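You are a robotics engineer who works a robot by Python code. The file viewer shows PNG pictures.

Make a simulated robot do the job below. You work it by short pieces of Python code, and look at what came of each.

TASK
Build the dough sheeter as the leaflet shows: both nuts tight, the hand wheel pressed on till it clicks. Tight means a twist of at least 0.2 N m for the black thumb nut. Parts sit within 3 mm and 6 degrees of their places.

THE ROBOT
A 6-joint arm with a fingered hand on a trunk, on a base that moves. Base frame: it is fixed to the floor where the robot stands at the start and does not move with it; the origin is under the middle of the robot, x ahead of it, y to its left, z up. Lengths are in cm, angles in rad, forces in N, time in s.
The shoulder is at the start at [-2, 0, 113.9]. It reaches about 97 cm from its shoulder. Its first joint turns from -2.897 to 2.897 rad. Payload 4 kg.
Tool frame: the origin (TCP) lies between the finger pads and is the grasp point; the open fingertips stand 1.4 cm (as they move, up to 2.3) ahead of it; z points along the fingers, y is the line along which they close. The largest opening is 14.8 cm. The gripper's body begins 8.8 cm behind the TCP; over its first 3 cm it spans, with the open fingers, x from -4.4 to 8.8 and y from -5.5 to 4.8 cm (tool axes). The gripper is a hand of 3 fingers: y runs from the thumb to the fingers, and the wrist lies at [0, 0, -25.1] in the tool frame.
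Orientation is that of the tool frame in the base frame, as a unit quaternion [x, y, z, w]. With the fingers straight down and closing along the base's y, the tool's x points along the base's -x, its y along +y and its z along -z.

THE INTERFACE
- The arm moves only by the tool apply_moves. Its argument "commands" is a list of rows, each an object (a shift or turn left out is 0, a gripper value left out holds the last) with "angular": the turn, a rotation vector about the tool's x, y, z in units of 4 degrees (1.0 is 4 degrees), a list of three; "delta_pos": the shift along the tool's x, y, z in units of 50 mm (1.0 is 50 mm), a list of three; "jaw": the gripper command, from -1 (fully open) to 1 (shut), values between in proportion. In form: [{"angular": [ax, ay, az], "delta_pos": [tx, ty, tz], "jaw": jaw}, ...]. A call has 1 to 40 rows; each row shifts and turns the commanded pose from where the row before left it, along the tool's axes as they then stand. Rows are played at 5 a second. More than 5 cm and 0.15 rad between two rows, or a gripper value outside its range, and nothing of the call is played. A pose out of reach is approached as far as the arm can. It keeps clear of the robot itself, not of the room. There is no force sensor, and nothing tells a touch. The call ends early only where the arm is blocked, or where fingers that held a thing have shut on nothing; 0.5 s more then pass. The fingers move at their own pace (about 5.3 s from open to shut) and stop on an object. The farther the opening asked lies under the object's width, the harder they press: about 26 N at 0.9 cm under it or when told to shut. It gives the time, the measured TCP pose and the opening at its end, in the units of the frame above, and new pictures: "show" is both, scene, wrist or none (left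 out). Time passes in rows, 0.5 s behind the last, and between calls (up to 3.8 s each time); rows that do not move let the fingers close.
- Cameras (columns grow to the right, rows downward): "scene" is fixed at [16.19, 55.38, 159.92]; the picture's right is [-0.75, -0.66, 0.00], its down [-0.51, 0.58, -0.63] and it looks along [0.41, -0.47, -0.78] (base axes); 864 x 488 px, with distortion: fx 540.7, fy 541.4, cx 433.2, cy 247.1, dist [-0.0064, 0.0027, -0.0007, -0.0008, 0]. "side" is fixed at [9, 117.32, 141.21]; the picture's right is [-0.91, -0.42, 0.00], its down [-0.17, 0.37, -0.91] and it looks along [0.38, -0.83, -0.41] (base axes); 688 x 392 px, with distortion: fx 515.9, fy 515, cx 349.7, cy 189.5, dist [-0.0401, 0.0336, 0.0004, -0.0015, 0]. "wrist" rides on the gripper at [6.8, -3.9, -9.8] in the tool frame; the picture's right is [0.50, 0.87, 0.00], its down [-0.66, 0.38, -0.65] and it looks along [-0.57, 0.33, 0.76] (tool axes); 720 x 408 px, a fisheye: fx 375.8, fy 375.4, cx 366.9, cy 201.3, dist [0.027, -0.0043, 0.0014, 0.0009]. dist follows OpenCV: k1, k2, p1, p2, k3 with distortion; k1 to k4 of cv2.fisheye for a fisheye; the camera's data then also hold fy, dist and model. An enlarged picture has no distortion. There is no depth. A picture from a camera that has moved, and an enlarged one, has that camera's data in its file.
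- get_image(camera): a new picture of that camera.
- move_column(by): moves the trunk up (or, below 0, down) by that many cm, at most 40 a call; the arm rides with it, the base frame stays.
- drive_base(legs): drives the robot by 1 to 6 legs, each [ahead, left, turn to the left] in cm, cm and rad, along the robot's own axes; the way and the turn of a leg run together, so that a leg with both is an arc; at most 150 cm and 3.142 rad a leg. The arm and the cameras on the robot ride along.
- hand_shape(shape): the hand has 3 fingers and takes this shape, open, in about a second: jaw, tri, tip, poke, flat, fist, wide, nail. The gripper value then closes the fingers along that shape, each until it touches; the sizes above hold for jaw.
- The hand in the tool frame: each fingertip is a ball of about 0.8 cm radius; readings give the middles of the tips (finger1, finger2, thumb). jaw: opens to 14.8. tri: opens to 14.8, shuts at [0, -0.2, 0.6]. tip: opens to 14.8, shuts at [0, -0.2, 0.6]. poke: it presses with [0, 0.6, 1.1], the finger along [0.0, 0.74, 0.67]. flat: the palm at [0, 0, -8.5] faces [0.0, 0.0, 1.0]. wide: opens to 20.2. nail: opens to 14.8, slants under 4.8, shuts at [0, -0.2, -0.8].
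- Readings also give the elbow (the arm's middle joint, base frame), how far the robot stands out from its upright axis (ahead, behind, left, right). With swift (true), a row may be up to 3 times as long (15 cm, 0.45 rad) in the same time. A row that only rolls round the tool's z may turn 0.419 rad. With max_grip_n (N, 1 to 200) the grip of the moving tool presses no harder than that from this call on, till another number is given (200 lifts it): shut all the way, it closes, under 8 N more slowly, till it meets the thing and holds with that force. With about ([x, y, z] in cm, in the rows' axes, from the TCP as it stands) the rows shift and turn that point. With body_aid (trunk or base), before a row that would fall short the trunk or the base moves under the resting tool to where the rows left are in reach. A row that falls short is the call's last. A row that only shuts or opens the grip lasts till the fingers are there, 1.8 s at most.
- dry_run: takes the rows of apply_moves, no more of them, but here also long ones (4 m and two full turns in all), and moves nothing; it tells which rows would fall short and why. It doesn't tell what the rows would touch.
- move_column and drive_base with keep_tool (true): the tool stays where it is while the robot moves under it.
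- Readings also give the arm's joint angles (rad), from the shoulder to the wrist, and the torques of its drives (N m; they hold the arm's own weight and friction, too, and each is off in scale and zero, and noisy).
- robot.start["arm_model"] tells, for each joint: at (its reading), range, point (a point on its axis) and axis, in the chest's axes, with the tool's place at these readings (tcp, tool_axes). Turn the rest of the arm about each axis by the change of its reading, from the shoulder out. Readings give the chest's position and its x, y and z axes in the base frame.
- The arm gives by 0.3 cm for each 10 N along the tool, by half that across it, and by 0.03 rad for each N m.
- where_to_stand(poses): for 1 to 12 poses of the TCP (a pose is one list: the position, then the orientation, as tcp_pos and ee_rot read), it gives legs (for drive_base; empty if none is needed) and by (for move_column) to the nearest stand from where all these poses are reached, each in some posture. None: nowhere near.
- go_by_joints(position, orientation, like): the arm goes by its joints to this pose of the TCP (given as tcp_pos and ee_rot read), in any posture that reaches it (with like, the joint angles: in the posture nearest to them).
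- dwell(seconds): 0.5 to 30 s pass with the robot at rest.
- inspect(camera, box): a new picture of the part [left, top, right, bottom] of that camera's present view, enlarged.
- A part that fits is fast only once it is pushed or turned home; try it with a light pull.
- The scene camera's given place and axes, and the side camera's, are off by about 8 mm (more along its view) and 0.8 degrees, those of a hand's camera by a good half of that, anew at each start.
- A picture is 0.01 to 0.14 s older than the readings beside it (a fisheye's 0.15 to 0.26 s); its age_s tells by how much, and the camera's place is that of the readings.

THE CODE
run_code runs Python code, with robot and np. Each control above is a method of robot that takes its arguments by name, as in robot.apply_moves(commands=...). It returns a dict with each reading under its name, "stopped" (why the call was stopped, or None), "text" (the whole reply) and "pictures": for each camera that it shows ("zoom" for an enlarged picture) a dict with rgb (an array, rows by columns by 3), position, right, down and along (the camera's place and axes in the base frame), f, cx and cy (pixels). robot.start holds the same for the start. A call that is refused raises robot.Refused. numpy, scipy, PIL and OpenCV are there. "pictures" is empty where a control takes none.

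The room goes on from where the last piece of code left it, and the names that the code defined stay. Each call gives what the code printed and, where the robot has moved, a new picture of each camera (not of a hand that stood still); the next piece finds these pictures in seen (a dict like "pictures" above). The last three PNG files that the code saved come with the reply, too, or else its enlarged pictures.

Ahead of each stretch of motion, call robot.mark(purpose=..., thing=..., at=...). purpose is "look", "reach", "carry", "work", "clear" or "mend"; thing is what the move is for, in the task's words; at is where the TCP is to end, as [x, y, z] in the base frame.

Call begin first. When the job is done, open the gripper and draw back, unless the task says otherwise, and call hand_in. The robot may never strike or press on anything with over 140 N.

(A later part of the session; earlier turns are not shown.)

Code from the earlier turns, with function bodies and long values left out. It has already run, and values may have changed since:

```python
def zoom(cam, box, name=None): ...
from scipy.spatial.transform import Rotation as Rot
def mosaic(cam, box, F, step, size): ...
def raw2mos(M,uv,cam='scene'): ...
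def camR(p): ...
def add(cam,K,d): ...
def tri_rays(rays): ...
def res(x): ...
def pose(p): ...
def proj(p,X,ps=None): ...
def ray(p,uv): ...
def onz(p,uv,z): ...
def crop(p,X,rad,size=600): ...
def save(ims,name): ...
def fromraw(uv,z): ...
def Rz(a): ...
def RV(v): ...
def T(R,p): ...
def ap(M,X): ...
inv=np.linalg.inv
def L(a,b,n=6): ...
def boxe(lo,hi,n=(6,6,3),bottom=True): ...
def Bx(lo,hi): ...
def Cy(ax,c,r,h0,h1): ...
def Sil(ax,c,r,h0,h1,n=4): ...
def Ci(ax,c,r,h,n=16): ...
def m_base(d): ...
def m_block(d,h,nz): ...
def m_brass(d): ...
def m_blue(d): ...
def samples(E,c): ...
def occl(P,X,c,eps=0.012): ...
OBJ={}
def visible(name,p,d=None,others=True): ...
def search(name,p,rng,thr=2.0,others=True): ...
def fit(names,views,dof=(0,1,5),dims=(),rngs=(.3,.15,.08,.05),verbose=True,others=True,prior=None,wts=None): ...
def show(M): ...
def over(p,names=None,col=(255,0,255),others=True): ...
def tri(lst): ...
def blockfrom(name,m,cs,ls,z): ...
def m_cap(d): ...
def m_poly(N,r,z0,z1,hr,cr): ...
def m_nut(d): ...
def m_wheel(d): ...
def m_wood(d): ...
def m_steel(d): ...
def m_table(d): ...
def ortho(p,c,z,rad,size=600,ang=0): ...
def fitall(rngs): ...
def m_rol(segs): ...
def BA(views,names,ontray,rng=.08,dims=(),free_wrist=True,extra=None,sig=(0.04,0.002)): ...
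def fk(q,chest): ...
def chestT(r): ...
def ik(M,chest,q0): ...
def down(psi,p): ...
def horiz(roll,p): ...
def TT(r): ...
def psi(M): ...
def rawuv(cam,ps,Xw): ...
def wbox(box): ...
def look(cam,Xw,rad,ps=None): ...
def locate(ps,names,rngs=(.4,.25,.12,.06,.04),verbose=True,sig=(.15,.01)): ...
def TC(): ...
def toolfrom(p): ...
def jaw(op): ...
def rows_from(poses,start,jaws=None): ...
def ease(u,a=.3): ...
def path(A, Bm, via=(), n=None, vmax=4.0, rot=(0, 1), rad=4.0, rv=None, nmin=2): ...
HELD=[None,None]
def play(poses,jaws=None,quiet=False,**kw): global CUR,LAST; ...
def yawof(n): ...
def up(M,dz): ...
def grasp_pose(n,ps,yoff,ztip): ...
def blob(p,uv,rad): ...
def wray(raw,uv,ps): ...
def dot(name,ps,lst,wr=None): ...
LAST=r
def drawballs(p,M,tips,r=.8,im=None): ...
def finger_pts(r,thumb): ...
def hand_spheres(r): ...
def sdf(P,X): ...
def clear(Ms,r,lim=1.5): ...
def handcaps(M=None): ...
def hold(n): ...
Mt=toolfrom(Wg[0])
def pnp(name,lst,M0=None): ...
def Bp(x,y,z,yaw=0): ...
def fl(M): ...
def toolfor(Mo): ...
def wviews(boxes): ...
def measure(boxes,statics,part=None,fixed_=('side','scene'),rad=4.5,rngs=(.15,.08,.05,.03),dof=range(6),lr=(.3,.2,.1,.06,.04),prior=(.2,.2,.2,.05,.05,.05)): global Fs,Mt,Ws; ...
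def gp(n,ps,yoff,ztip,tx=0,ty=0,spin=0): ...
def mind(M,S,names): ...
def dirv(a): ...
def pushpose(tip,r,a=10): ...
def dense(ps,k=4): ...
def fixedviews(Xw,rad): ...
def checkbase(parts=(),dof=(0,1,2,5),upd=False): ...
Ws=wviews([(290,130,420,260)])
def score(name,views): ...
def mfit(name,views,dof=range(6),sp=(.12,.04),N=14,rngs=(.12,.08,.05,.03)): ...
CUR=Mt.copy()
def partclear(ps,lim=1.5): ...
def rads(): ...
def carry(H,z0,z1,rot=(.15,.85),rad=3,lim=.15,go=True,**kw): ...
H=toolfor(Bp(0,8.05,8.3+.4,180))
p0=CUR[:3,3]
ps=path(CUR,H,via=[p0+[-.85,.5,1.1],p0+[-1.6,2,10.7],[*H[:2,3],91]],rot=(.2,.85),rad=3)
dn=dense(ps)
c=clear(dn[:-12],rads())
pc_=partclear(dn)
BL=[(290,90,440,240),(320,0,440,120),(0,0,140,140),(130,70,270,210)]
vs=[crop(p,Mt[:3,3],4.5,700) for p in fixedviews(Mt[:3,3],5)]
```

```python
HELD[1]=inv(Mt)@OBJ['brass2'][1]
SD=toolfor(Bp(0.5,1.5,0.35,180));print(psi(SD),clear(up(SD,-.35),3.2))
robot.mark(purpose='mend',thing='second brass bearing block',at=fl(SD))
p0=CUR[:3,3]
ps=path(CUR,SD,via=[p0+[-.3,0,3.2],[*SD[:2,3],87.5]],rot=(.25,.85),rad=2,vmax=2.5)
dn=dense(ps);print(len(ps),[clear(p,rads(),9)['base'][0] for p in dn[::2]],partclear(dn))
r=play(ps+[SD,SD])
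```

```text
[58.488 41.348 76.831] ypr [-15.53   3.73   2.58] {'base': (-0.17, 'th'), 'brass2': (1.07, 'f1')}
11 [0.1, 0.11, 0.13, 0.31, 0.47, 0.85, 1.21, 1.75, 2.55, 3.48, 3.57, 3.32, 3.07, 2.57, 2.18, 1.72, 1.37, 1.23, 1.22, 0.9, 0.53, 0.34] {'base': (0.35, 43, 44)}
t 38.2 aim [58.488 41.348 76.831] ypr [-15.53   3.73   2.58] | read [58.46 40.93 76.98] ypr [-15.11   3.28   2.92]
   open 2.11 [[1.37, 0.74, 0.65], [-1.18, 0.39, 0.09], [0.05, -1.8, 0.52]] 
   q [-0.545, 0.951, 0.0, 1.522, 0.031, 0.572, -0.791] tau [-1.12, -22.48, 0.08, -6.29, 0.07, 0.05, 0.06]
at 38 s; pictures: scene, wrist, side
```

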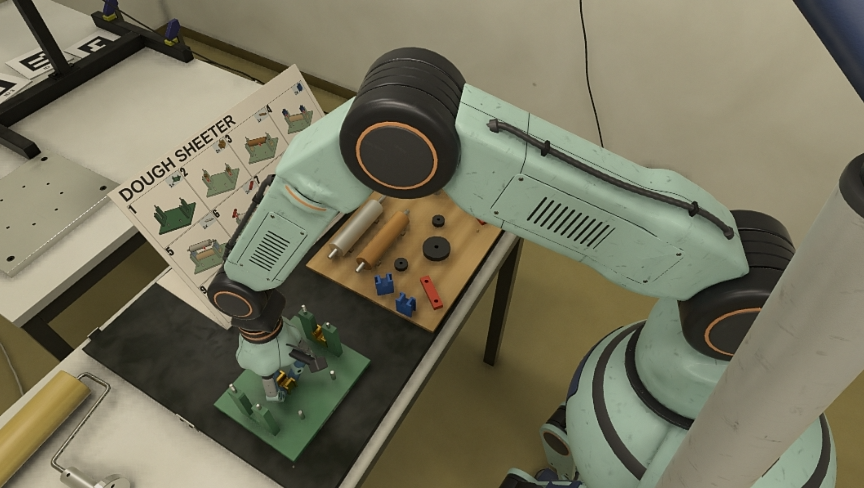

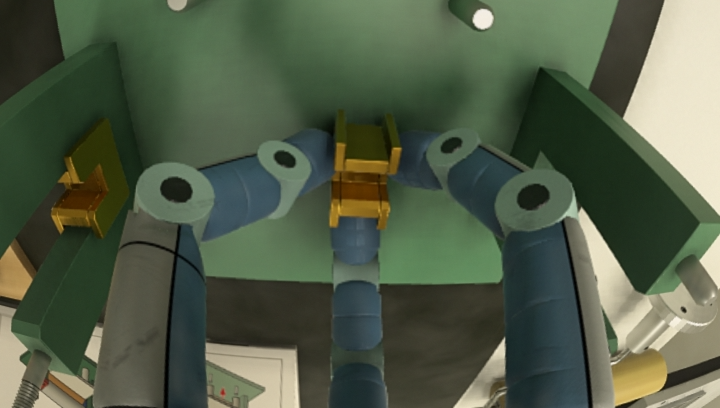

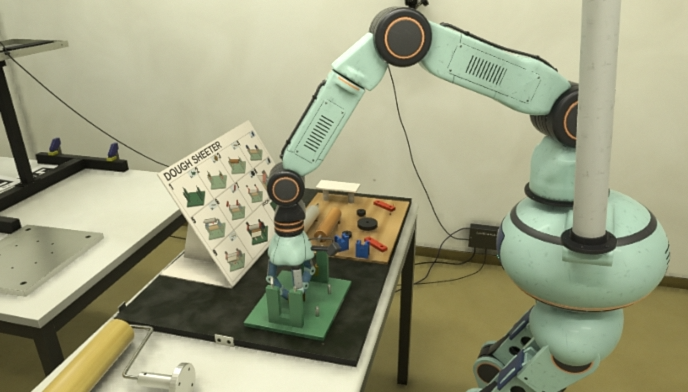

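```python
vs=checkbase()
BM=[(290,90,440,240),(0,30,170,250),(520,50,720,310),(420,0,540,110),(130,0,250,110)]
measure(BM,['base','brass1'],'brass2',fixed_=('scene',),lr=(.4,.3,.2,.1,.05))
mfit('brass2',Ws[:1]+Fs,N=8);print(show(inv(OBJ['base'][1])@OBJ['brass2'][1]));print(ap(inv(OBJ['base'][1])@Mt,LAST['fingertips']))
HELD[1]=inv(Mt)@OBJ['brass2'][1]
save([over(p) for p in Ws[:1]+Fs],'a.png')
```

```text
base [57.755 39.637 75.089] ypr [8.91 0.   0.  ] [('scene', 90, 0.009), ('side', 102, 0.013), ('scene', 124, 0.007), ('side', 161, 0.011)]
base moved [ 0.01  -0.009  0.   ] ypr [0.03 0.   0.  ]
locate dt [-0.223 -0.228  0.17 ] dr [ 0.124 -0.293  0.407] [('base', 27, 0.006), ('brass1', 68, 0.007), ('base', 42, 0.007), ('base', 10, 0.001), ('base', 5, 0.006)]
tool [58.299 41.193 77.043] ypr [-15.11   3.48   2.78] minus aim [-0.189 -0.155  0.212]
brass2 [57.813 41.044 75.545] ypr [-171.67   -0.42   -0.73] [('wrist', 82, 0.006), ('scene', 64, 0.01)]
in base frame [0.285 1.372 0.456] ypr [179.46  -0.42  -0.73]
slip [ 0.013  0.003 -0.104] ypr [-0.95 -0.73 -0.65]
scores [0.79 0.79 0.49 0.43 0.41 0.36]
brass2 [57.814 41.044 75.549] ypr [-171.71   -0.37   -0.77] [('wrist', 82, 0.006), ('scene', 63, 0.009)]
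[0.286 1.372 0.46 ] ypr [179.42  -0.37  -0.77]
[[-0.182  2.72   1.425]
 [ 2.02   1.327  1.812]
 [-0.012 -0.14   1.352]]
at 38 s; pictures: a.png
```

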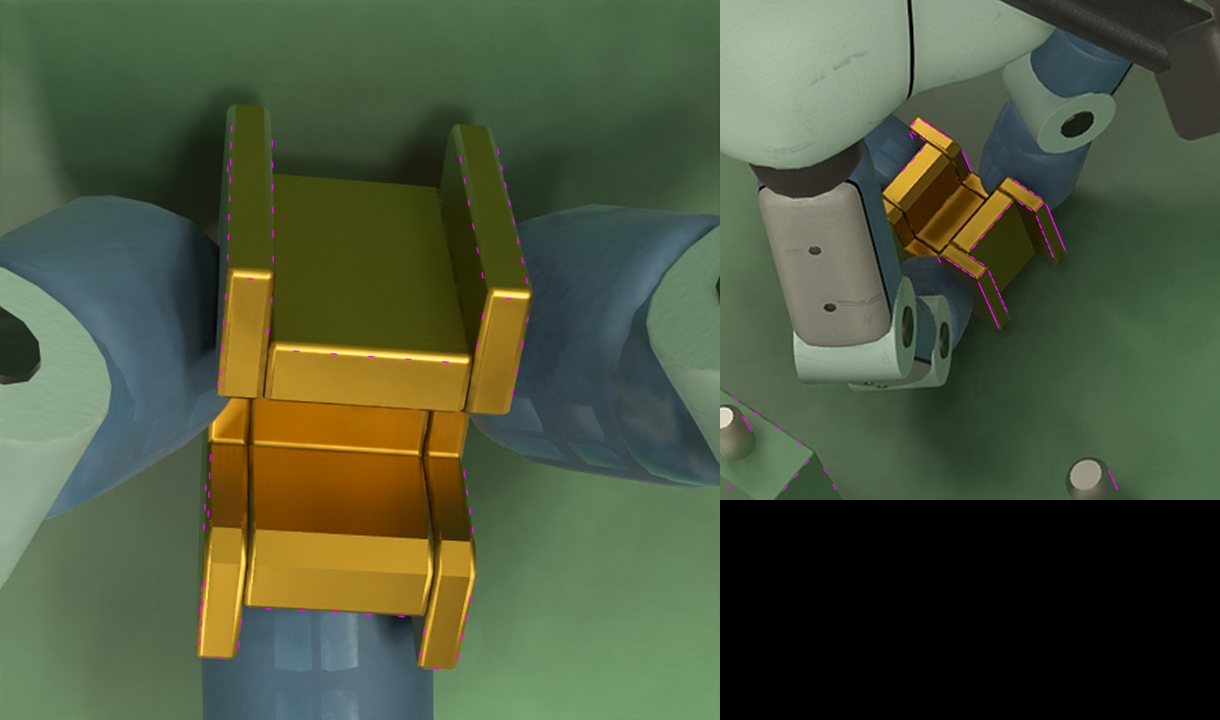

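```python
CUR=Mt.copy();E=up(CUR,-.45)
r=play([up(CUR,-.25),E,E,E,E],[None,None,None,jaw(4.6),None])
HELD[:]=[None,None];M=OBJ['brass2'][1];OBJ['brass2'][1]=T(Rz(np.radians(yawof('brass2'))),[*M[:2,3],OBJ['base'][1][2,3]])
measure(BM,['base','brass1'])
mfit('brass2',Ws[:1],(0,1,5),N=14,sp=(.2,.08));print(show(inv(OBJ['base'][1])@OBJ['brass2'][1]));print(ap(inv(OBJ['brass2'][1])@Mt,LAST['fingertips']))
save([over(p) for p in Ws[:1]],'a.png')
```

```text
t 40.0 aim [58.299 41.193 76.593] ypr [-15.11   3.48   2.78] | read [58.56 41.13 76.64] ypr [-15.11   3.28   2.92]
   open 4.71 [[2.61, 1.54, 0.6], [-2.56, 1.39, 0.59], [0.01, -3.11, 0.63]] 
   q [-0.545, 0.962, 0.0, 1.517, 0.031, 0.567, -0.791] tau [-0.9, -22.34, 0.02, -5.85, 0.14, 0.0, 0.02]
locate dt [0.01  0.08  0.041] dr [-0.015 -0.004  0.022] [('base', 27, 0.006), ('brass1', 40, 0.006), ('base', 36, 0.007), ('base', 10, 0.001), ('base', 5, 0.007)]
tool [58.309 41.273 76.634] ypr [-15.09   3.47   2.76] minus aim [0.01  0.08  0.041]
scores [0.81 0.8  0.78 0.78 0.78 0.78]
brass2 [57.789 41.099 75.089] ypr [-171.26    0.      0.  ] [('wrist', 98, 0.006)]
[0.27 1.43 0.  ] ypr [179.86   0.     0.  ]
[[ 1.239 -2.593  1.179]
 [-3.421 -0.37   0.869]
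 [ 0.755  2.697  0.768]]
at 40 s; pictures: scene, wrist, side, a.png
```

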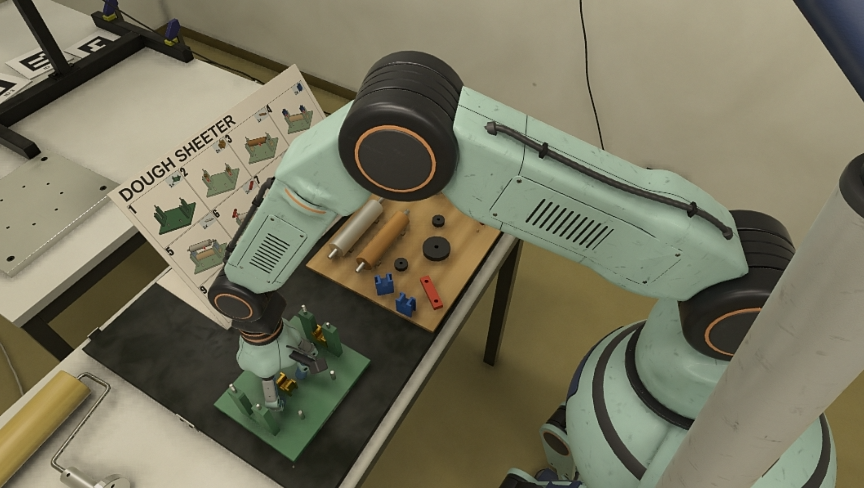

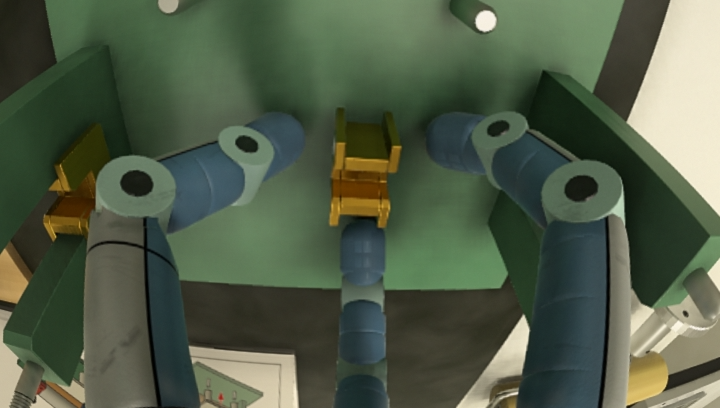

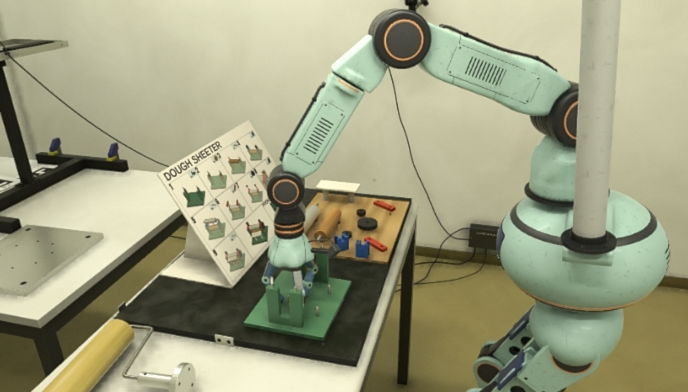

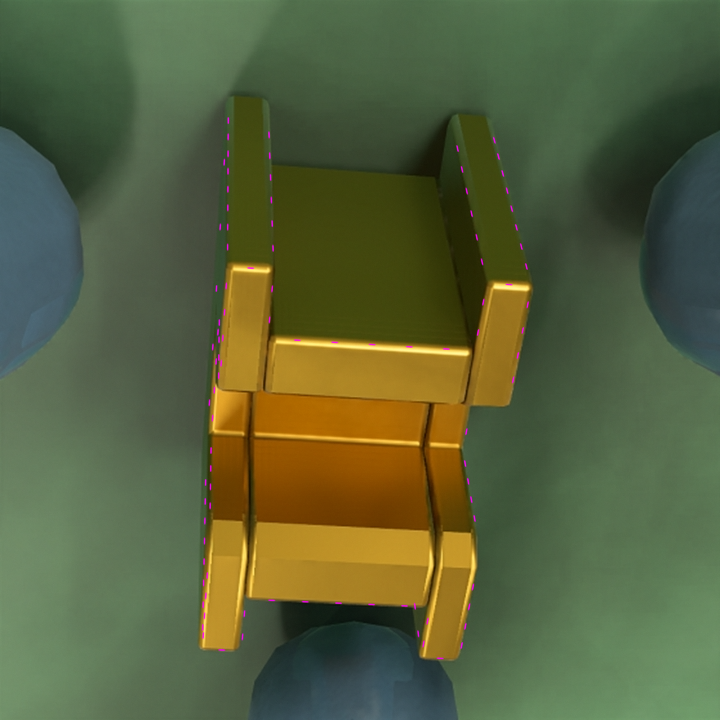

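```python
CUR=Mt.copy()
def gpo(n,ps,yoff,ztip):
    c=OBJ[n][1][:3,3];p=c+Rz(np.radians(ps))@[0,yoff,ztip+.6];return down(ps,p)
G=gpo('brass2',yawof('brass2')+180+.6,.63,1.75);ps=path(CUR,G,n=4);print(clear(dense(ps),3.1))
r=play(ps+[G,G])
BM=[(290,90,440,240),(0,0,200,170),(560,130,720,360),(500,0,640,140),(200,0,330,110)]
measure(BM,['base','brass1','brass2'])
print(show(inv(OBJ['brass2'][1])@Mt@T(np.diag([1.,-1,-1]),[0,0,0])))
```

```text
{'base': (0.01, 'th'), 'brass2': (0.75, 'f1')}
t 41.3 aim [57.687 41.72  77.439] ypr [9.34 0.   0.  ] | read [57.85 41.68 77.54] ypr [9.29 0.21 0.25]
   open 4.74 [[2.61, 1.54, 0.6], [-2.56, 1.39, 0.59], [0.01, -3.11, 0.63]] 
   q [-0.592, 0.941, 0.0, 1.538, -0.112, 0.571, -1.049] tau [-0.86, -21.85, 0.14, -5.63, 0.11, -0.06, 0.04]
locate dt [-0.057  0.056  0.006] dr [-0.099 -0.283 -0.271] [('brass2', 98, 0.008), ('base', 36, 0.015), ('brass1', 68, 0.01), ('base', 11, 0.004)]
tool [57.701 41.73  77.468] ypr [ 9.07 -0.26 -0.14] minus aim [0.014 0.01  0.029]
[-0.008 -0.637  2.379] ypr [0.33 0.26 0.14]
at 41 s; pictures: scene, wrist, side, a.png
```

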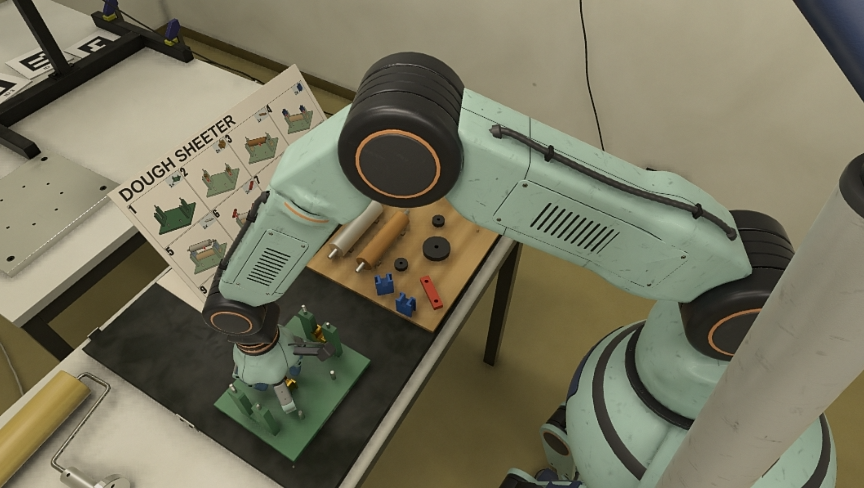

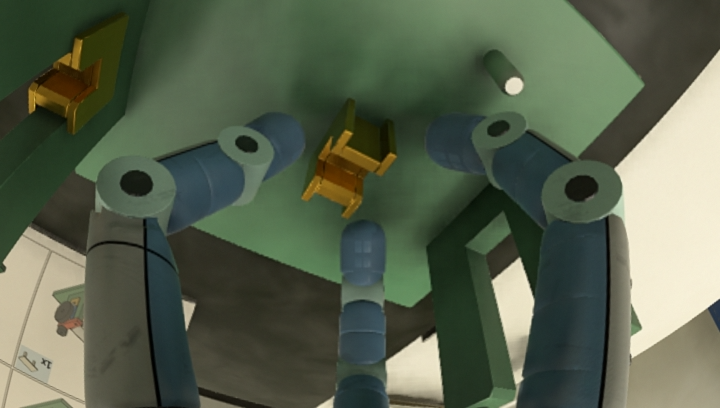

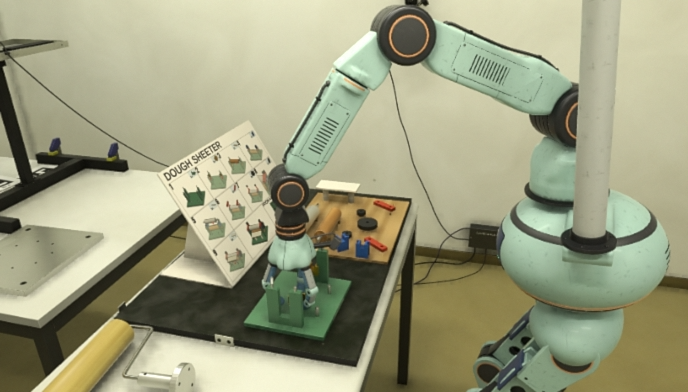

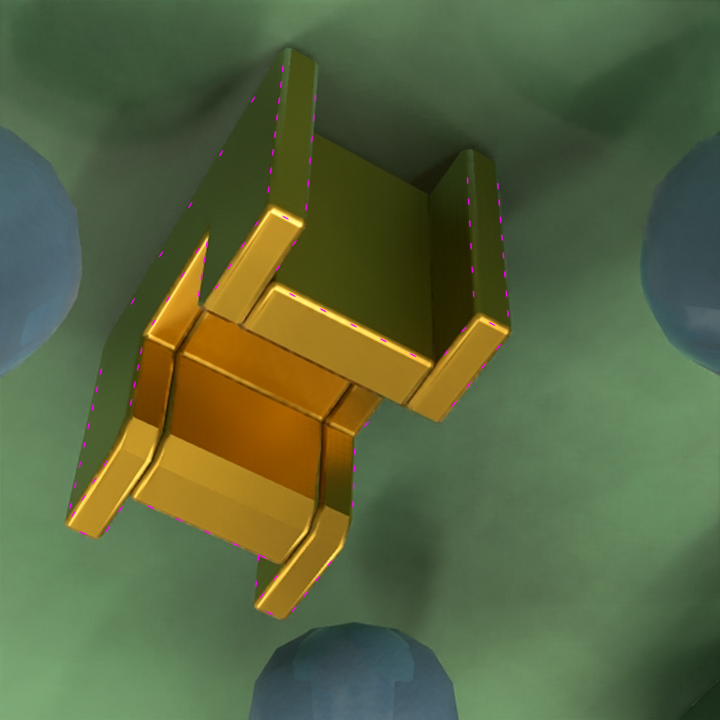

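```python
CUR=Mt.copy()
r=play([CUR,CUR],1,max_grip_n=15)
HB=inv(down(-82.37,[52.461,.926,76.994]))@T(Rot.from_euler('ZYX',[98.79,-1.18,-9.2],degrees=True).as_matrix(),[51.865,.898,74.929])
measure(BM,['base','brass1'])
OBJ['brass2'][1]=Mt@HB
Fs=[crop(p,Mt[:3,3],4.5,500) for p in fixedviews(Mt[:3,3],5)]
for p in Fs: p['caps']=handcaps(Mt)
mfit('brass2',Ws[:1]+Fs,N=8);print(show(inv(OBJ['base'][1])@OBJ['brass2'][1]));print(ap(inv(OBJ['brass2'][1])@Mt,LAST['fingertips']))
save([over(p) for p in Ws[:1]+Fs],'a.png')
```

```text
t 43.4 aim [57.701 41.73  77.468] ypr [ 9.07 -0.26 -0.14] | read [57.85 41.68 77.52] ypr [9.18 0.11 0.12]
   open 2.05 [[0.65, 0.7, 0.08], [-0.52, 0.72, 0.21], [0.08, -1.58, 0.46]] 
   q [-0.592, 0.941, 0.0, 1.538, -0.112, 0.571, -1.049] tau [-0.94, -22.87, -0.12, -5.79, 0.04, 0.06, 0.0]
locate dt [ 0.065  0.005 -0.011] dr [0.186 0.431 0.042] [('base', 35, 0.011), ('brass1', 68, 0.008), ('base', 22, 0.004), ('base', 10, 0.008)]
tool [57.689 41.771 77.425] ypr [9.11 0.13 0.11] minus aim [-0.012  0.041 -0.042]
scores [0.76 0.49 0.45 0.42 0.42 0.36]
brass2 [57.783 41.175 75.29 ] ypr [-170.45   -0.6    -9.  ] [('wrist', 56, 0.007), ('scene', 24, 0.007)]
[0.275 1.506 0.201] ypr [-179.32   -0.6    -9.  ]
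[[ 0.66  -1.613  1.821]
 [-0.511 -1.605  1.701]
 [ 0.104  0.702  1.803]]
at 43 s; pictures: scene, wrist, side, a.png
```

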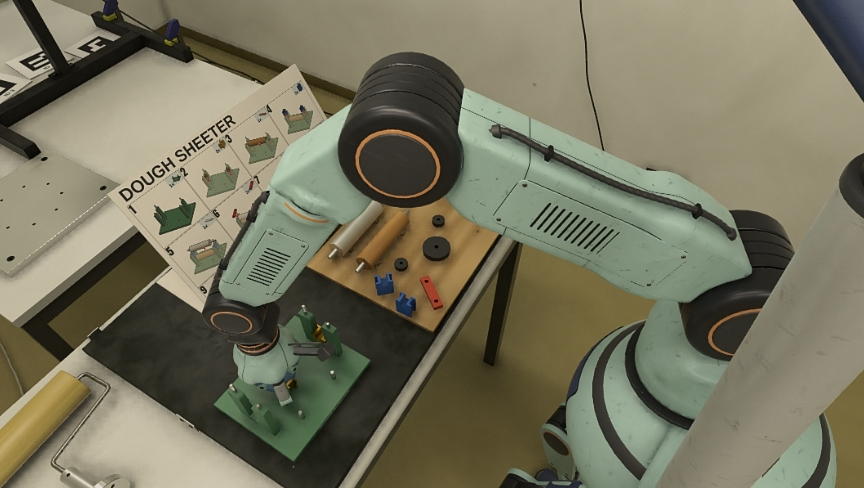

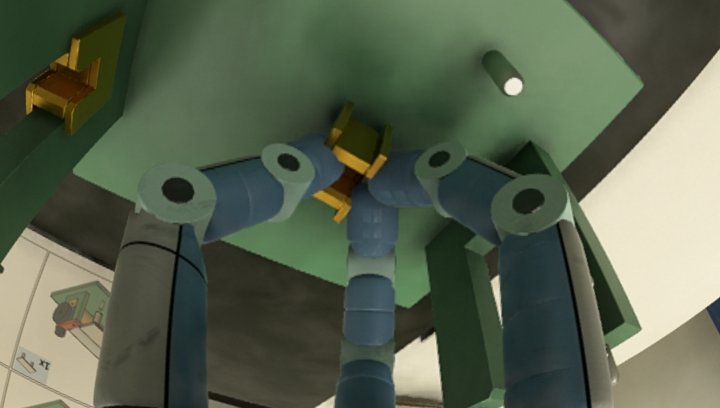

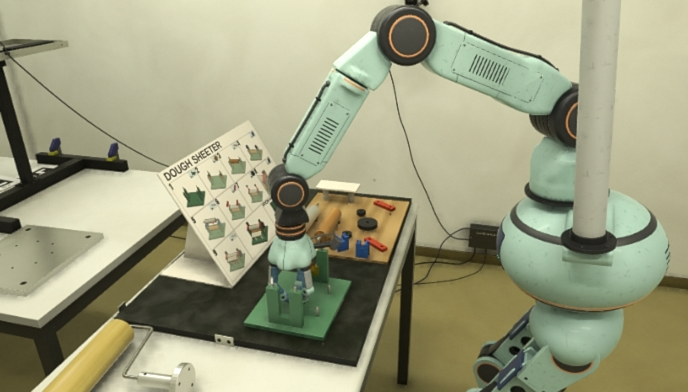

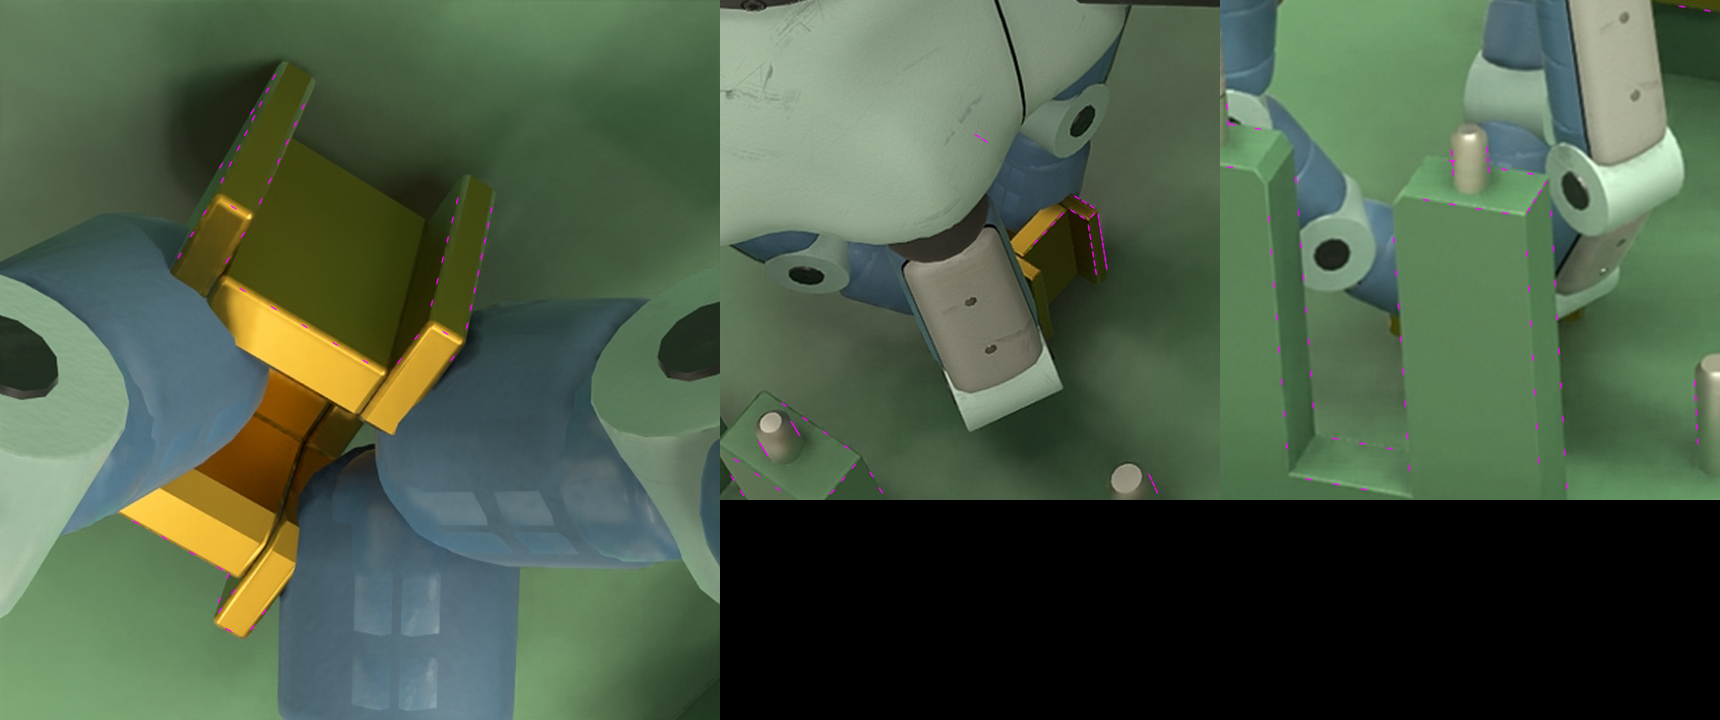

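```python
CUR=Mt.copy();HELD[:]=['brass2',inv(CUR)@OBJ['brass2'][1]@T(RV(np.radians([-.8,0,0])),[0,0,-.05])]
H=toolfor(Bp(0,8.03,8.3+.3,180));E=toolfor(Bp(0,8,1.9,180))
robot.mark(purpose='carry',thing='second brass bearing block',at=fl(E))
r=carry(H,89.2,89.2,rot=(.3,.75),rad=1.5,lim=.1,vmax=3)
BL=[(285,85,435,235),(340,0,460,120),(0,0,160,160),(130,40,290,200),(180,0,300,110)]
measure(BL,['base','brass1'],'brass2')
```

```text
10 hand {'base': (0.92, 'f2')} part {'base': (0.1, 0, 40)}
Traceback (most recent call last):
  File "code51", line 5, in <module>
    r=carry(H,89.2,89.2,rot=(.3,.75),rad=1.5,lim=.1,vmax=3)
  File "code41", line 14, in carry
    assert all(v[0]>lim for v in list(c.values())+list(pc_.values()))
           ~~~^^^^^^^^^^^^^^^^^^^^^^^^^^^^^^^^^^^^^^^^^^^^^^^^^^^^^^^
AssertionError
at 43 s; pictures: none, as the robot has not moved
```

```python
def carry(H,z0,z1,rot=(.15,.85),rad=3,lim=.15,go=True,**kw):
    ps=path(CUR,H,via=[[*CUR[:2,3],z0],[*H[:2,3],z1]],rot=rot,rad=rad,**kw);dn=[p for p in dense(ps) if np.linalg.norm(p[:3,3]-CUR[:3,3])>.6]
    c={k:v for k,v in clear(dn,rads()).items() if k!=HELD[0]};pc_=partclear(dn);print(len(ps),'hand',c,'part',pc_)
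    assert all(v[0]>lim for v in list(c.values())+list(pc_.values()))
    return play(ps+[H,H]) if go else ps
r=carry(H,89.2,89.2,rot=(.3,.75),rad=1.5,lim=.15,vmax=3)
BL=[(285,85,435,235),(340,0,460,120),(0,0,160,160),(130,40,290,200),(180,0,300,110)]
measure(BL,['base','brass1'],'brass2')
```

```text
10 hand {'base': (0.92, 'f2')} part {'base': (0.45, 35, 36)}
t 45.9 aim [56.341 48.523 85.74 ] ypr [ 8.52 -0.53 -9.69] | read [56.48 48.54 85.82] ypr [ 8.91 -0.63 -9.6 ]
   open 1.89 [[0.77, 0.61, 0.08], [-0.48, 0.66, 0.21], [0.08, -1.58, 0.46]] 
   q [-0.771, 0.901, 0.0, 1.34, -0.283, 0.925, -0.768] tau [-1.3, -23.66, 0.07, -6.9, -0.01, 0.02, 0.02]
locate dt [-0.062  0.034 -0.054] dr [-0.158 -0.265  0.391] [('base', 22, 0.01), ('base', 58, 0.01), ('base', 46, 0.006), ('brass1', 68, 0.005)]
tool [56.305 48.574 85.709] ypr [ 8.91 -0.77 -9.88] minus aim [-0.036  0.052 -0.032]
brass2 [56.539 47.636 83.744] ypr [-170.53    1.42    0.41] [('wrist', 49, 0.008), ('wrist', 10, 0.007), ('side', 18, 0.012), ('scene', 37, 0.011)]
in base frame [0.043 8.082 8.655] ypr [-179.4     1.42    0.41]
slip [-0.056 -0.001  0.083] ypr [0.2  1.19 0.21]
at 46 s; pictures: scene, wrist, side, a.png
```

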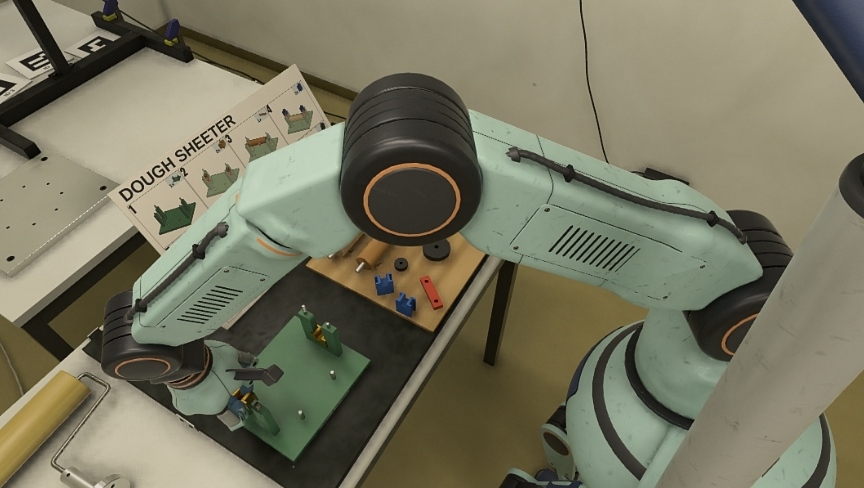

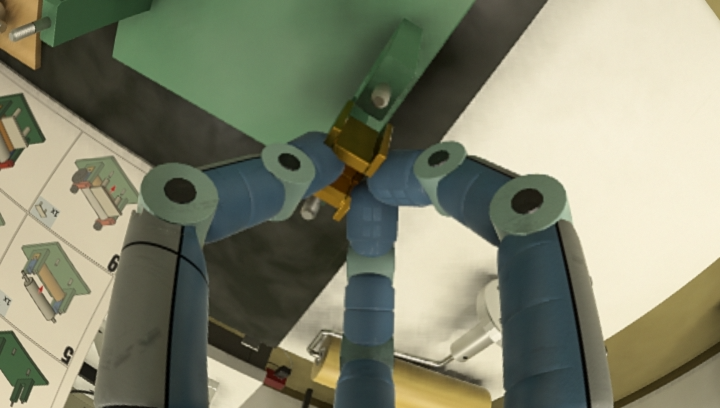

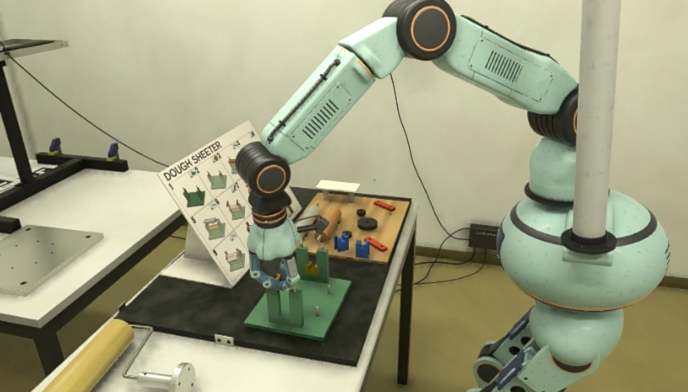

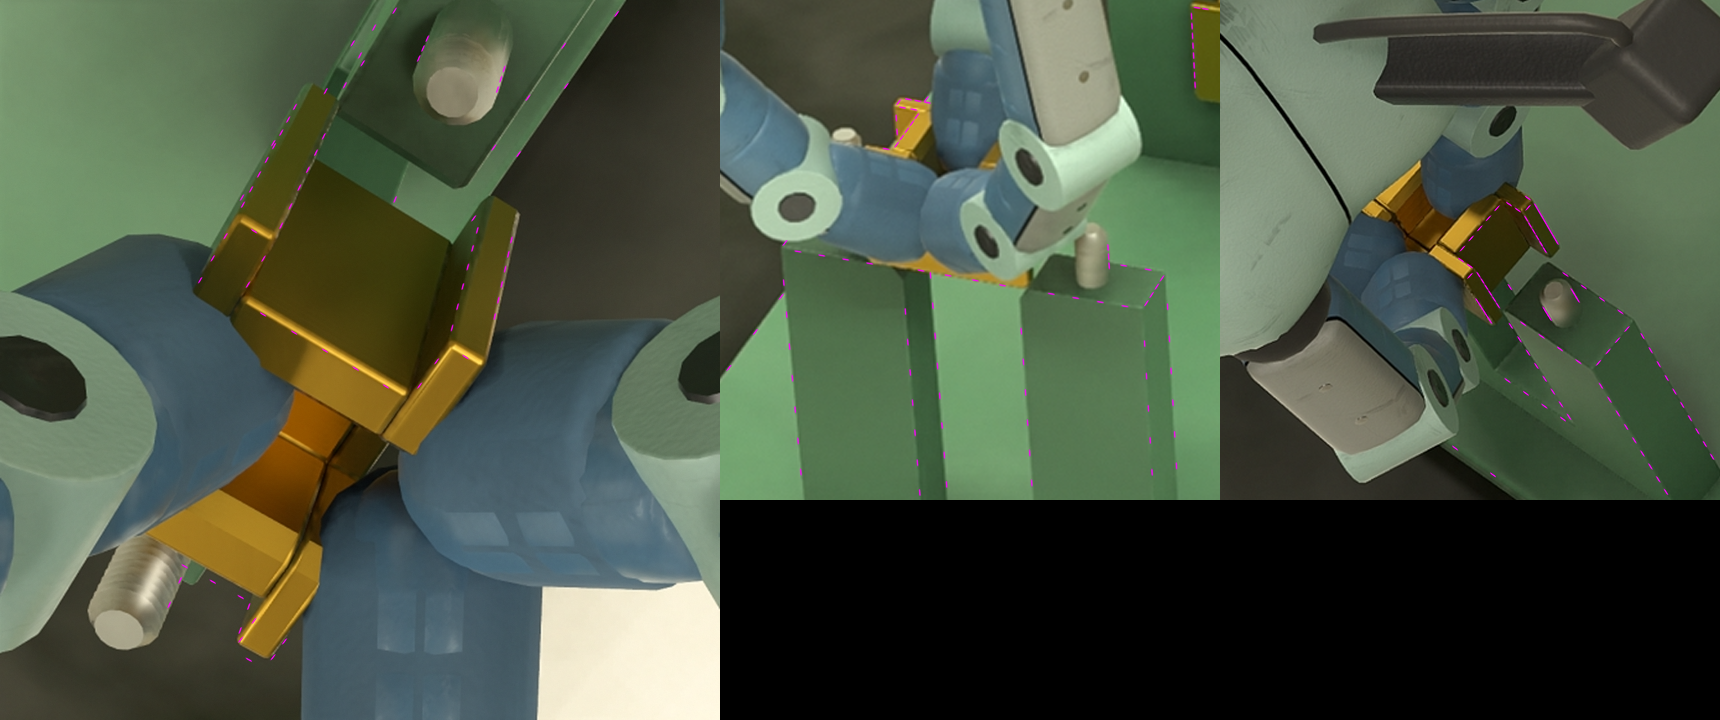

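```python
def refit(n,N=10,sp=(.05,.015),dof=range(6),views=None):
    mfit(n,views or Ws[:1]+Fs,dof,N=N,sp=sp,rngs=(.08,.05,.03));print('in base',show(inv(OBJ['base'][1])@OBJ[n][1]))
    if HELD[0]==n: HELD[1]=inv(Mt)@OBJ[n][1]
    save([over(p) for p in Ws[:1]+Fs],'a.png')
refit('brass2')
CUR=Mt.copy();H=toolfor(Bp(0,8,8.3+.1,180))
r=play(path(CUR,H,n=2)+[H,H])
measure(BL,['base','brass1'],'brass2',rngs=(.05,.03))
```

```text
scores [0.68 0.67 0.67 0.66 0.66 0.65]
brass2 [56.535 47.631 83.764] ypr [-170.58    0.51    0.52] [('wrist', 39, 0.007), ('side', 18, 0.008), ('scene', 37, 0.009)]
in base [0.038 8.077 8.675] ypr [-179.45    0.51    0.52]
t 46.8 aim [56.308 48.48  85.443] ypr [ 8.36 -0.26 -9.36] | read [56.49 48.36 85.58] ypr [ 8.32 -0.49 -9.12]
   open 1.89 [[0.77, 0.61, 0.08], [-0.48, 0.66, 0.21], [0.08, -1.58, 0.46]] 
   q [-0.766, 0.904, 0.0, 1.342, -0.272, 0.918, -0.771] tau [-1.41, -23.16, 0.12, -7.42, -0.06, 0.15, -0.02]
locate dt [-0.078 -0.029 -0.016] dr [ 0.051 -0.296  0.01 ] [('base', 24, 0.01), ('base', 57, 0.011), ('base', 46, 0.006), ('brass1', 68, 0.005)]
tool [56.281 48.461 85.464] ypr [ 8.37 -0.56 -9.36] minus aim [-0.026 -0.019  0.021]
brass2 [56.526 47.542 83.458] ypr [-171.07    1.39    0.05] [('wrist', 48, 0.007), ('wrist', 9, 0.009), ('side', 17, 0.011), ('scene', 38, 0.012)]
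in base frame [0.016 7.99  8.369] ypr [-179.95    1.39    0.05]
slip [-0.034 -0.005 -0.053] ypr [0.04 1.09 0.06]
at 47 s; pictures: scene, wrist, side, a.png
```

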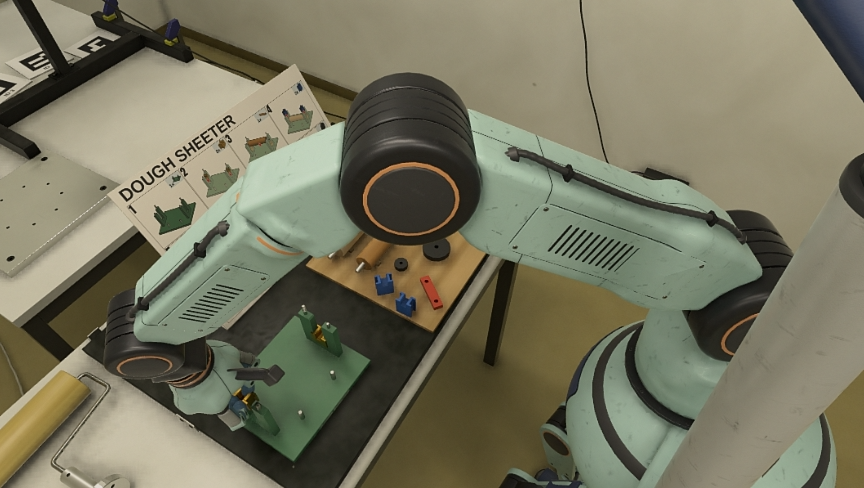

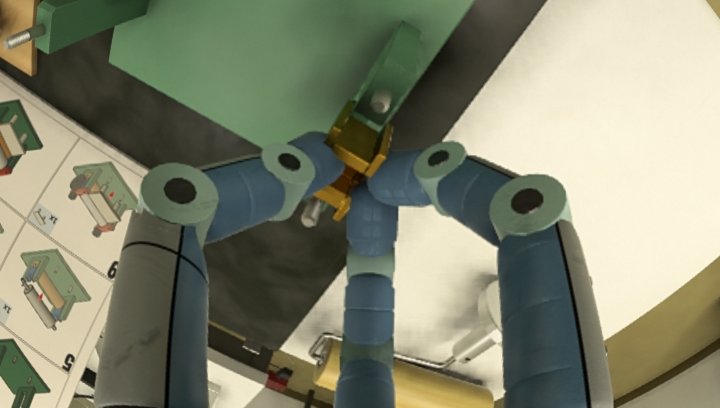

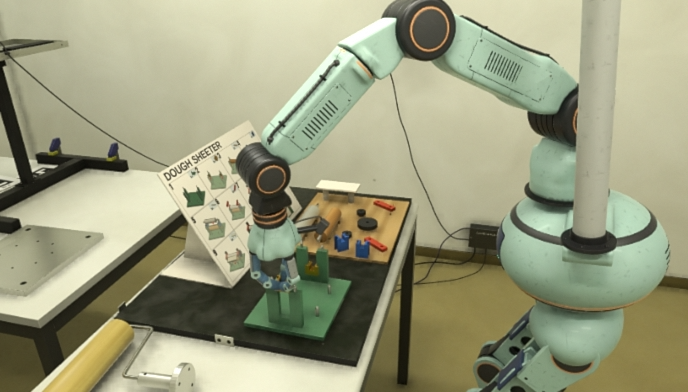

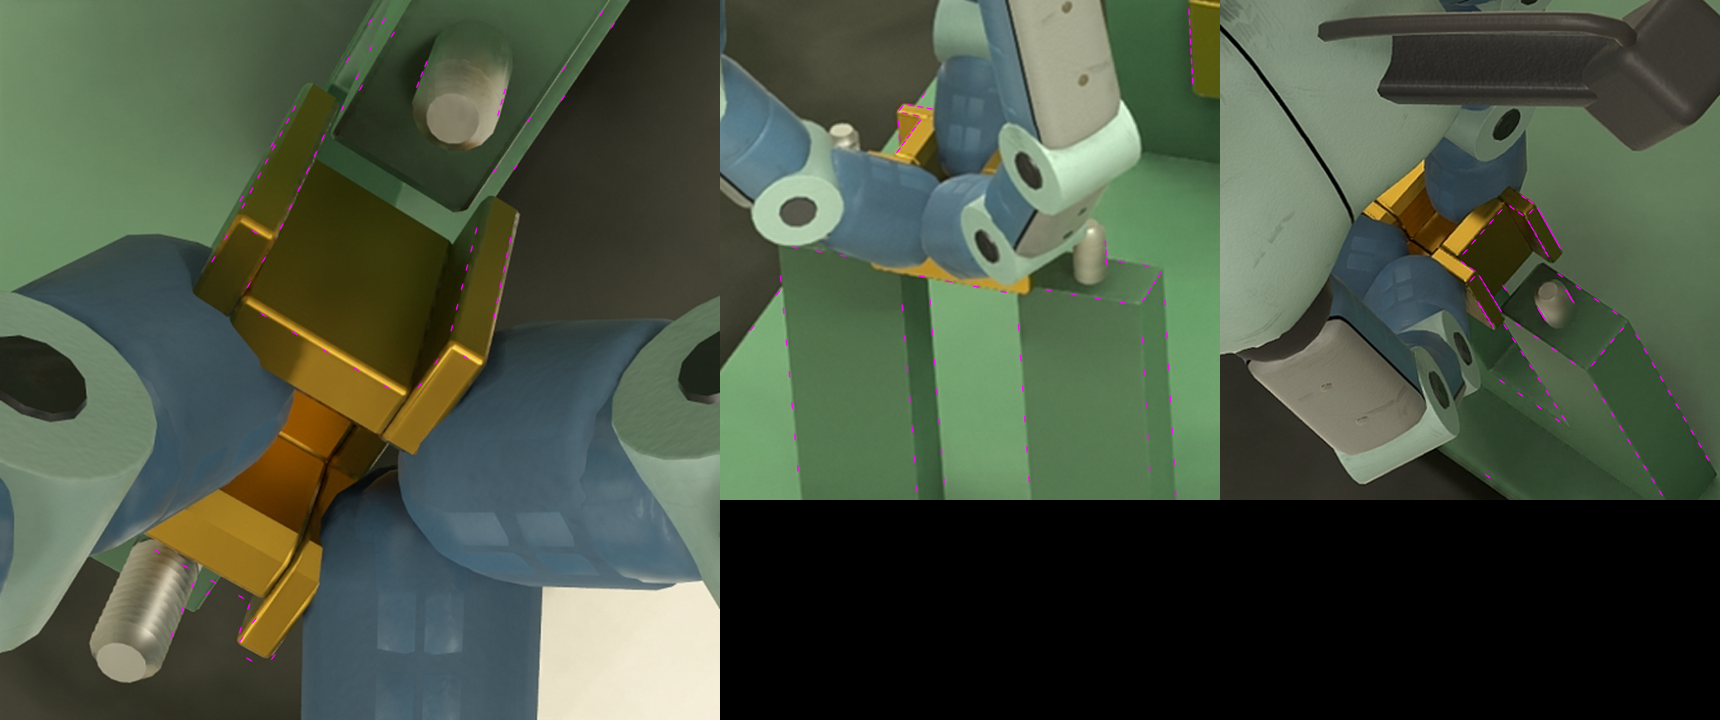

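```python
CUR=Mt.copy();z0=(inv(OBJ['base'][1])@OBJ['brass2'][1])[2,3]
r=play([up(CUR,-d) for d in (.12,.28,.5,.8,1.1,1.25,1.25)])
measure(BL,['base','brass1'],'brass2',rngs=(.1,.05,.03))
z1=(inv(OBJ['base'][1])@OBJ['brass2'][1])[2,3]
assert z1<z0-1.05 and score('brass2',Ws[:1])>.45
E=up(CUR,-(z0-1.25-1.92))
r=play(path(CUR,E,n=8)+[E,E])
measure([(285,85,435,235),(340,20,460,140),(0,0,200,200),(200,230,370,400)],['base','brass1'],'brass2',rngs=(.1,.05,.03))
```

```text
t 48.5 aim [56.281 48.461 84.214] ypr [ 8.37 -0.56 -9.36] | read [56.49 48.48 84.27] ypr [ 8.32 -0.49 -9.12]
   open 1.89 [[0.77, 0.61, 0.08], [-0.48, 0.66, 0.21], [0.08, -1.58, 0.46]] 
   q [-0.764, 0.925, 0.0, 1.34, -0.278, 0.897, -0.766] tau [-1.33, -22.87, 0.0, -7.3, -0.04, 0.06, 0.01]
locate dt [ 0.009 -0.033 -0.006] dr [0.002 0.016 0.028] [('base', 38, 0.01), ('base', 52, 0.008), ('base', 46, 0.005), ('brass1', 68, 0.006)]
tool [56.286 48.431 84.206] ypr [ 8.4  -0.54 -9.35] minus aim [ 0.005 -0.03  -0.008]
brass2 [56.447 47.506 82.205] ypr [-170.93   -0.04   -0.22] [('wrist', 50, 0.008), ('wrist', 10, 0.01), ('side', 17, 0.016), ('scene', 37, 0.006)]
in base frame [-0.068  7.968  7.116] ypr [-179.81   -0.04   -0.22]
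slip [ 0.083 -0.007  0.007] ypr [ 0.12 -1.42 -0.27]
t 50.6 aim [56.281 48.461 79.015] ypr [ 8.37 -0.56 -9.36] | read [56.51 48.45 79.07] ypr [ 8.32 -0.48 -9.24]
   open 1.89 [[0.77, 0.61, 0.08], [-0.48, 0.66, 0.21], [0.08, -1.58, 0.46]] 
   q [-0.759, 1.023, 0.0, 1.309, -0.293, 0.833, -0.747] tau [-2.32, -22.71, -0.08, -5.49, 0.3, 0.54, 0.03]
locate dt [ 0.034 -0.02   0.079] dr [ 0.098  0.148 -0.019] [('base', 40, 0.003), ('base', 23, 0.005), ('base', 8, 0.005), ('brass1', 45, 0.004), ('base', 30, 0.005)]
tool [56.29  48.456 79.083] ypr [ 8.35 -0.43 -9.24] minus aim [ 0.009 -0.004  0.068]
brass2 [56.451 47.508 77.063] ypr [-171.06    0.      0.24] [('wrist', 22, 0.008), ('wrist', 15, 0.01), ('side', 11, 0.007), ('scene', 15, 0.019)]
in base frame [-0.063  7.969  1.973] ypr [-179.94    0.      0.24]
slip [-0.001  0.027 -0.017] ypr [-0.08  0.16  0.58]
at 51 s; pictures: scene, wrist, side, a.png
```

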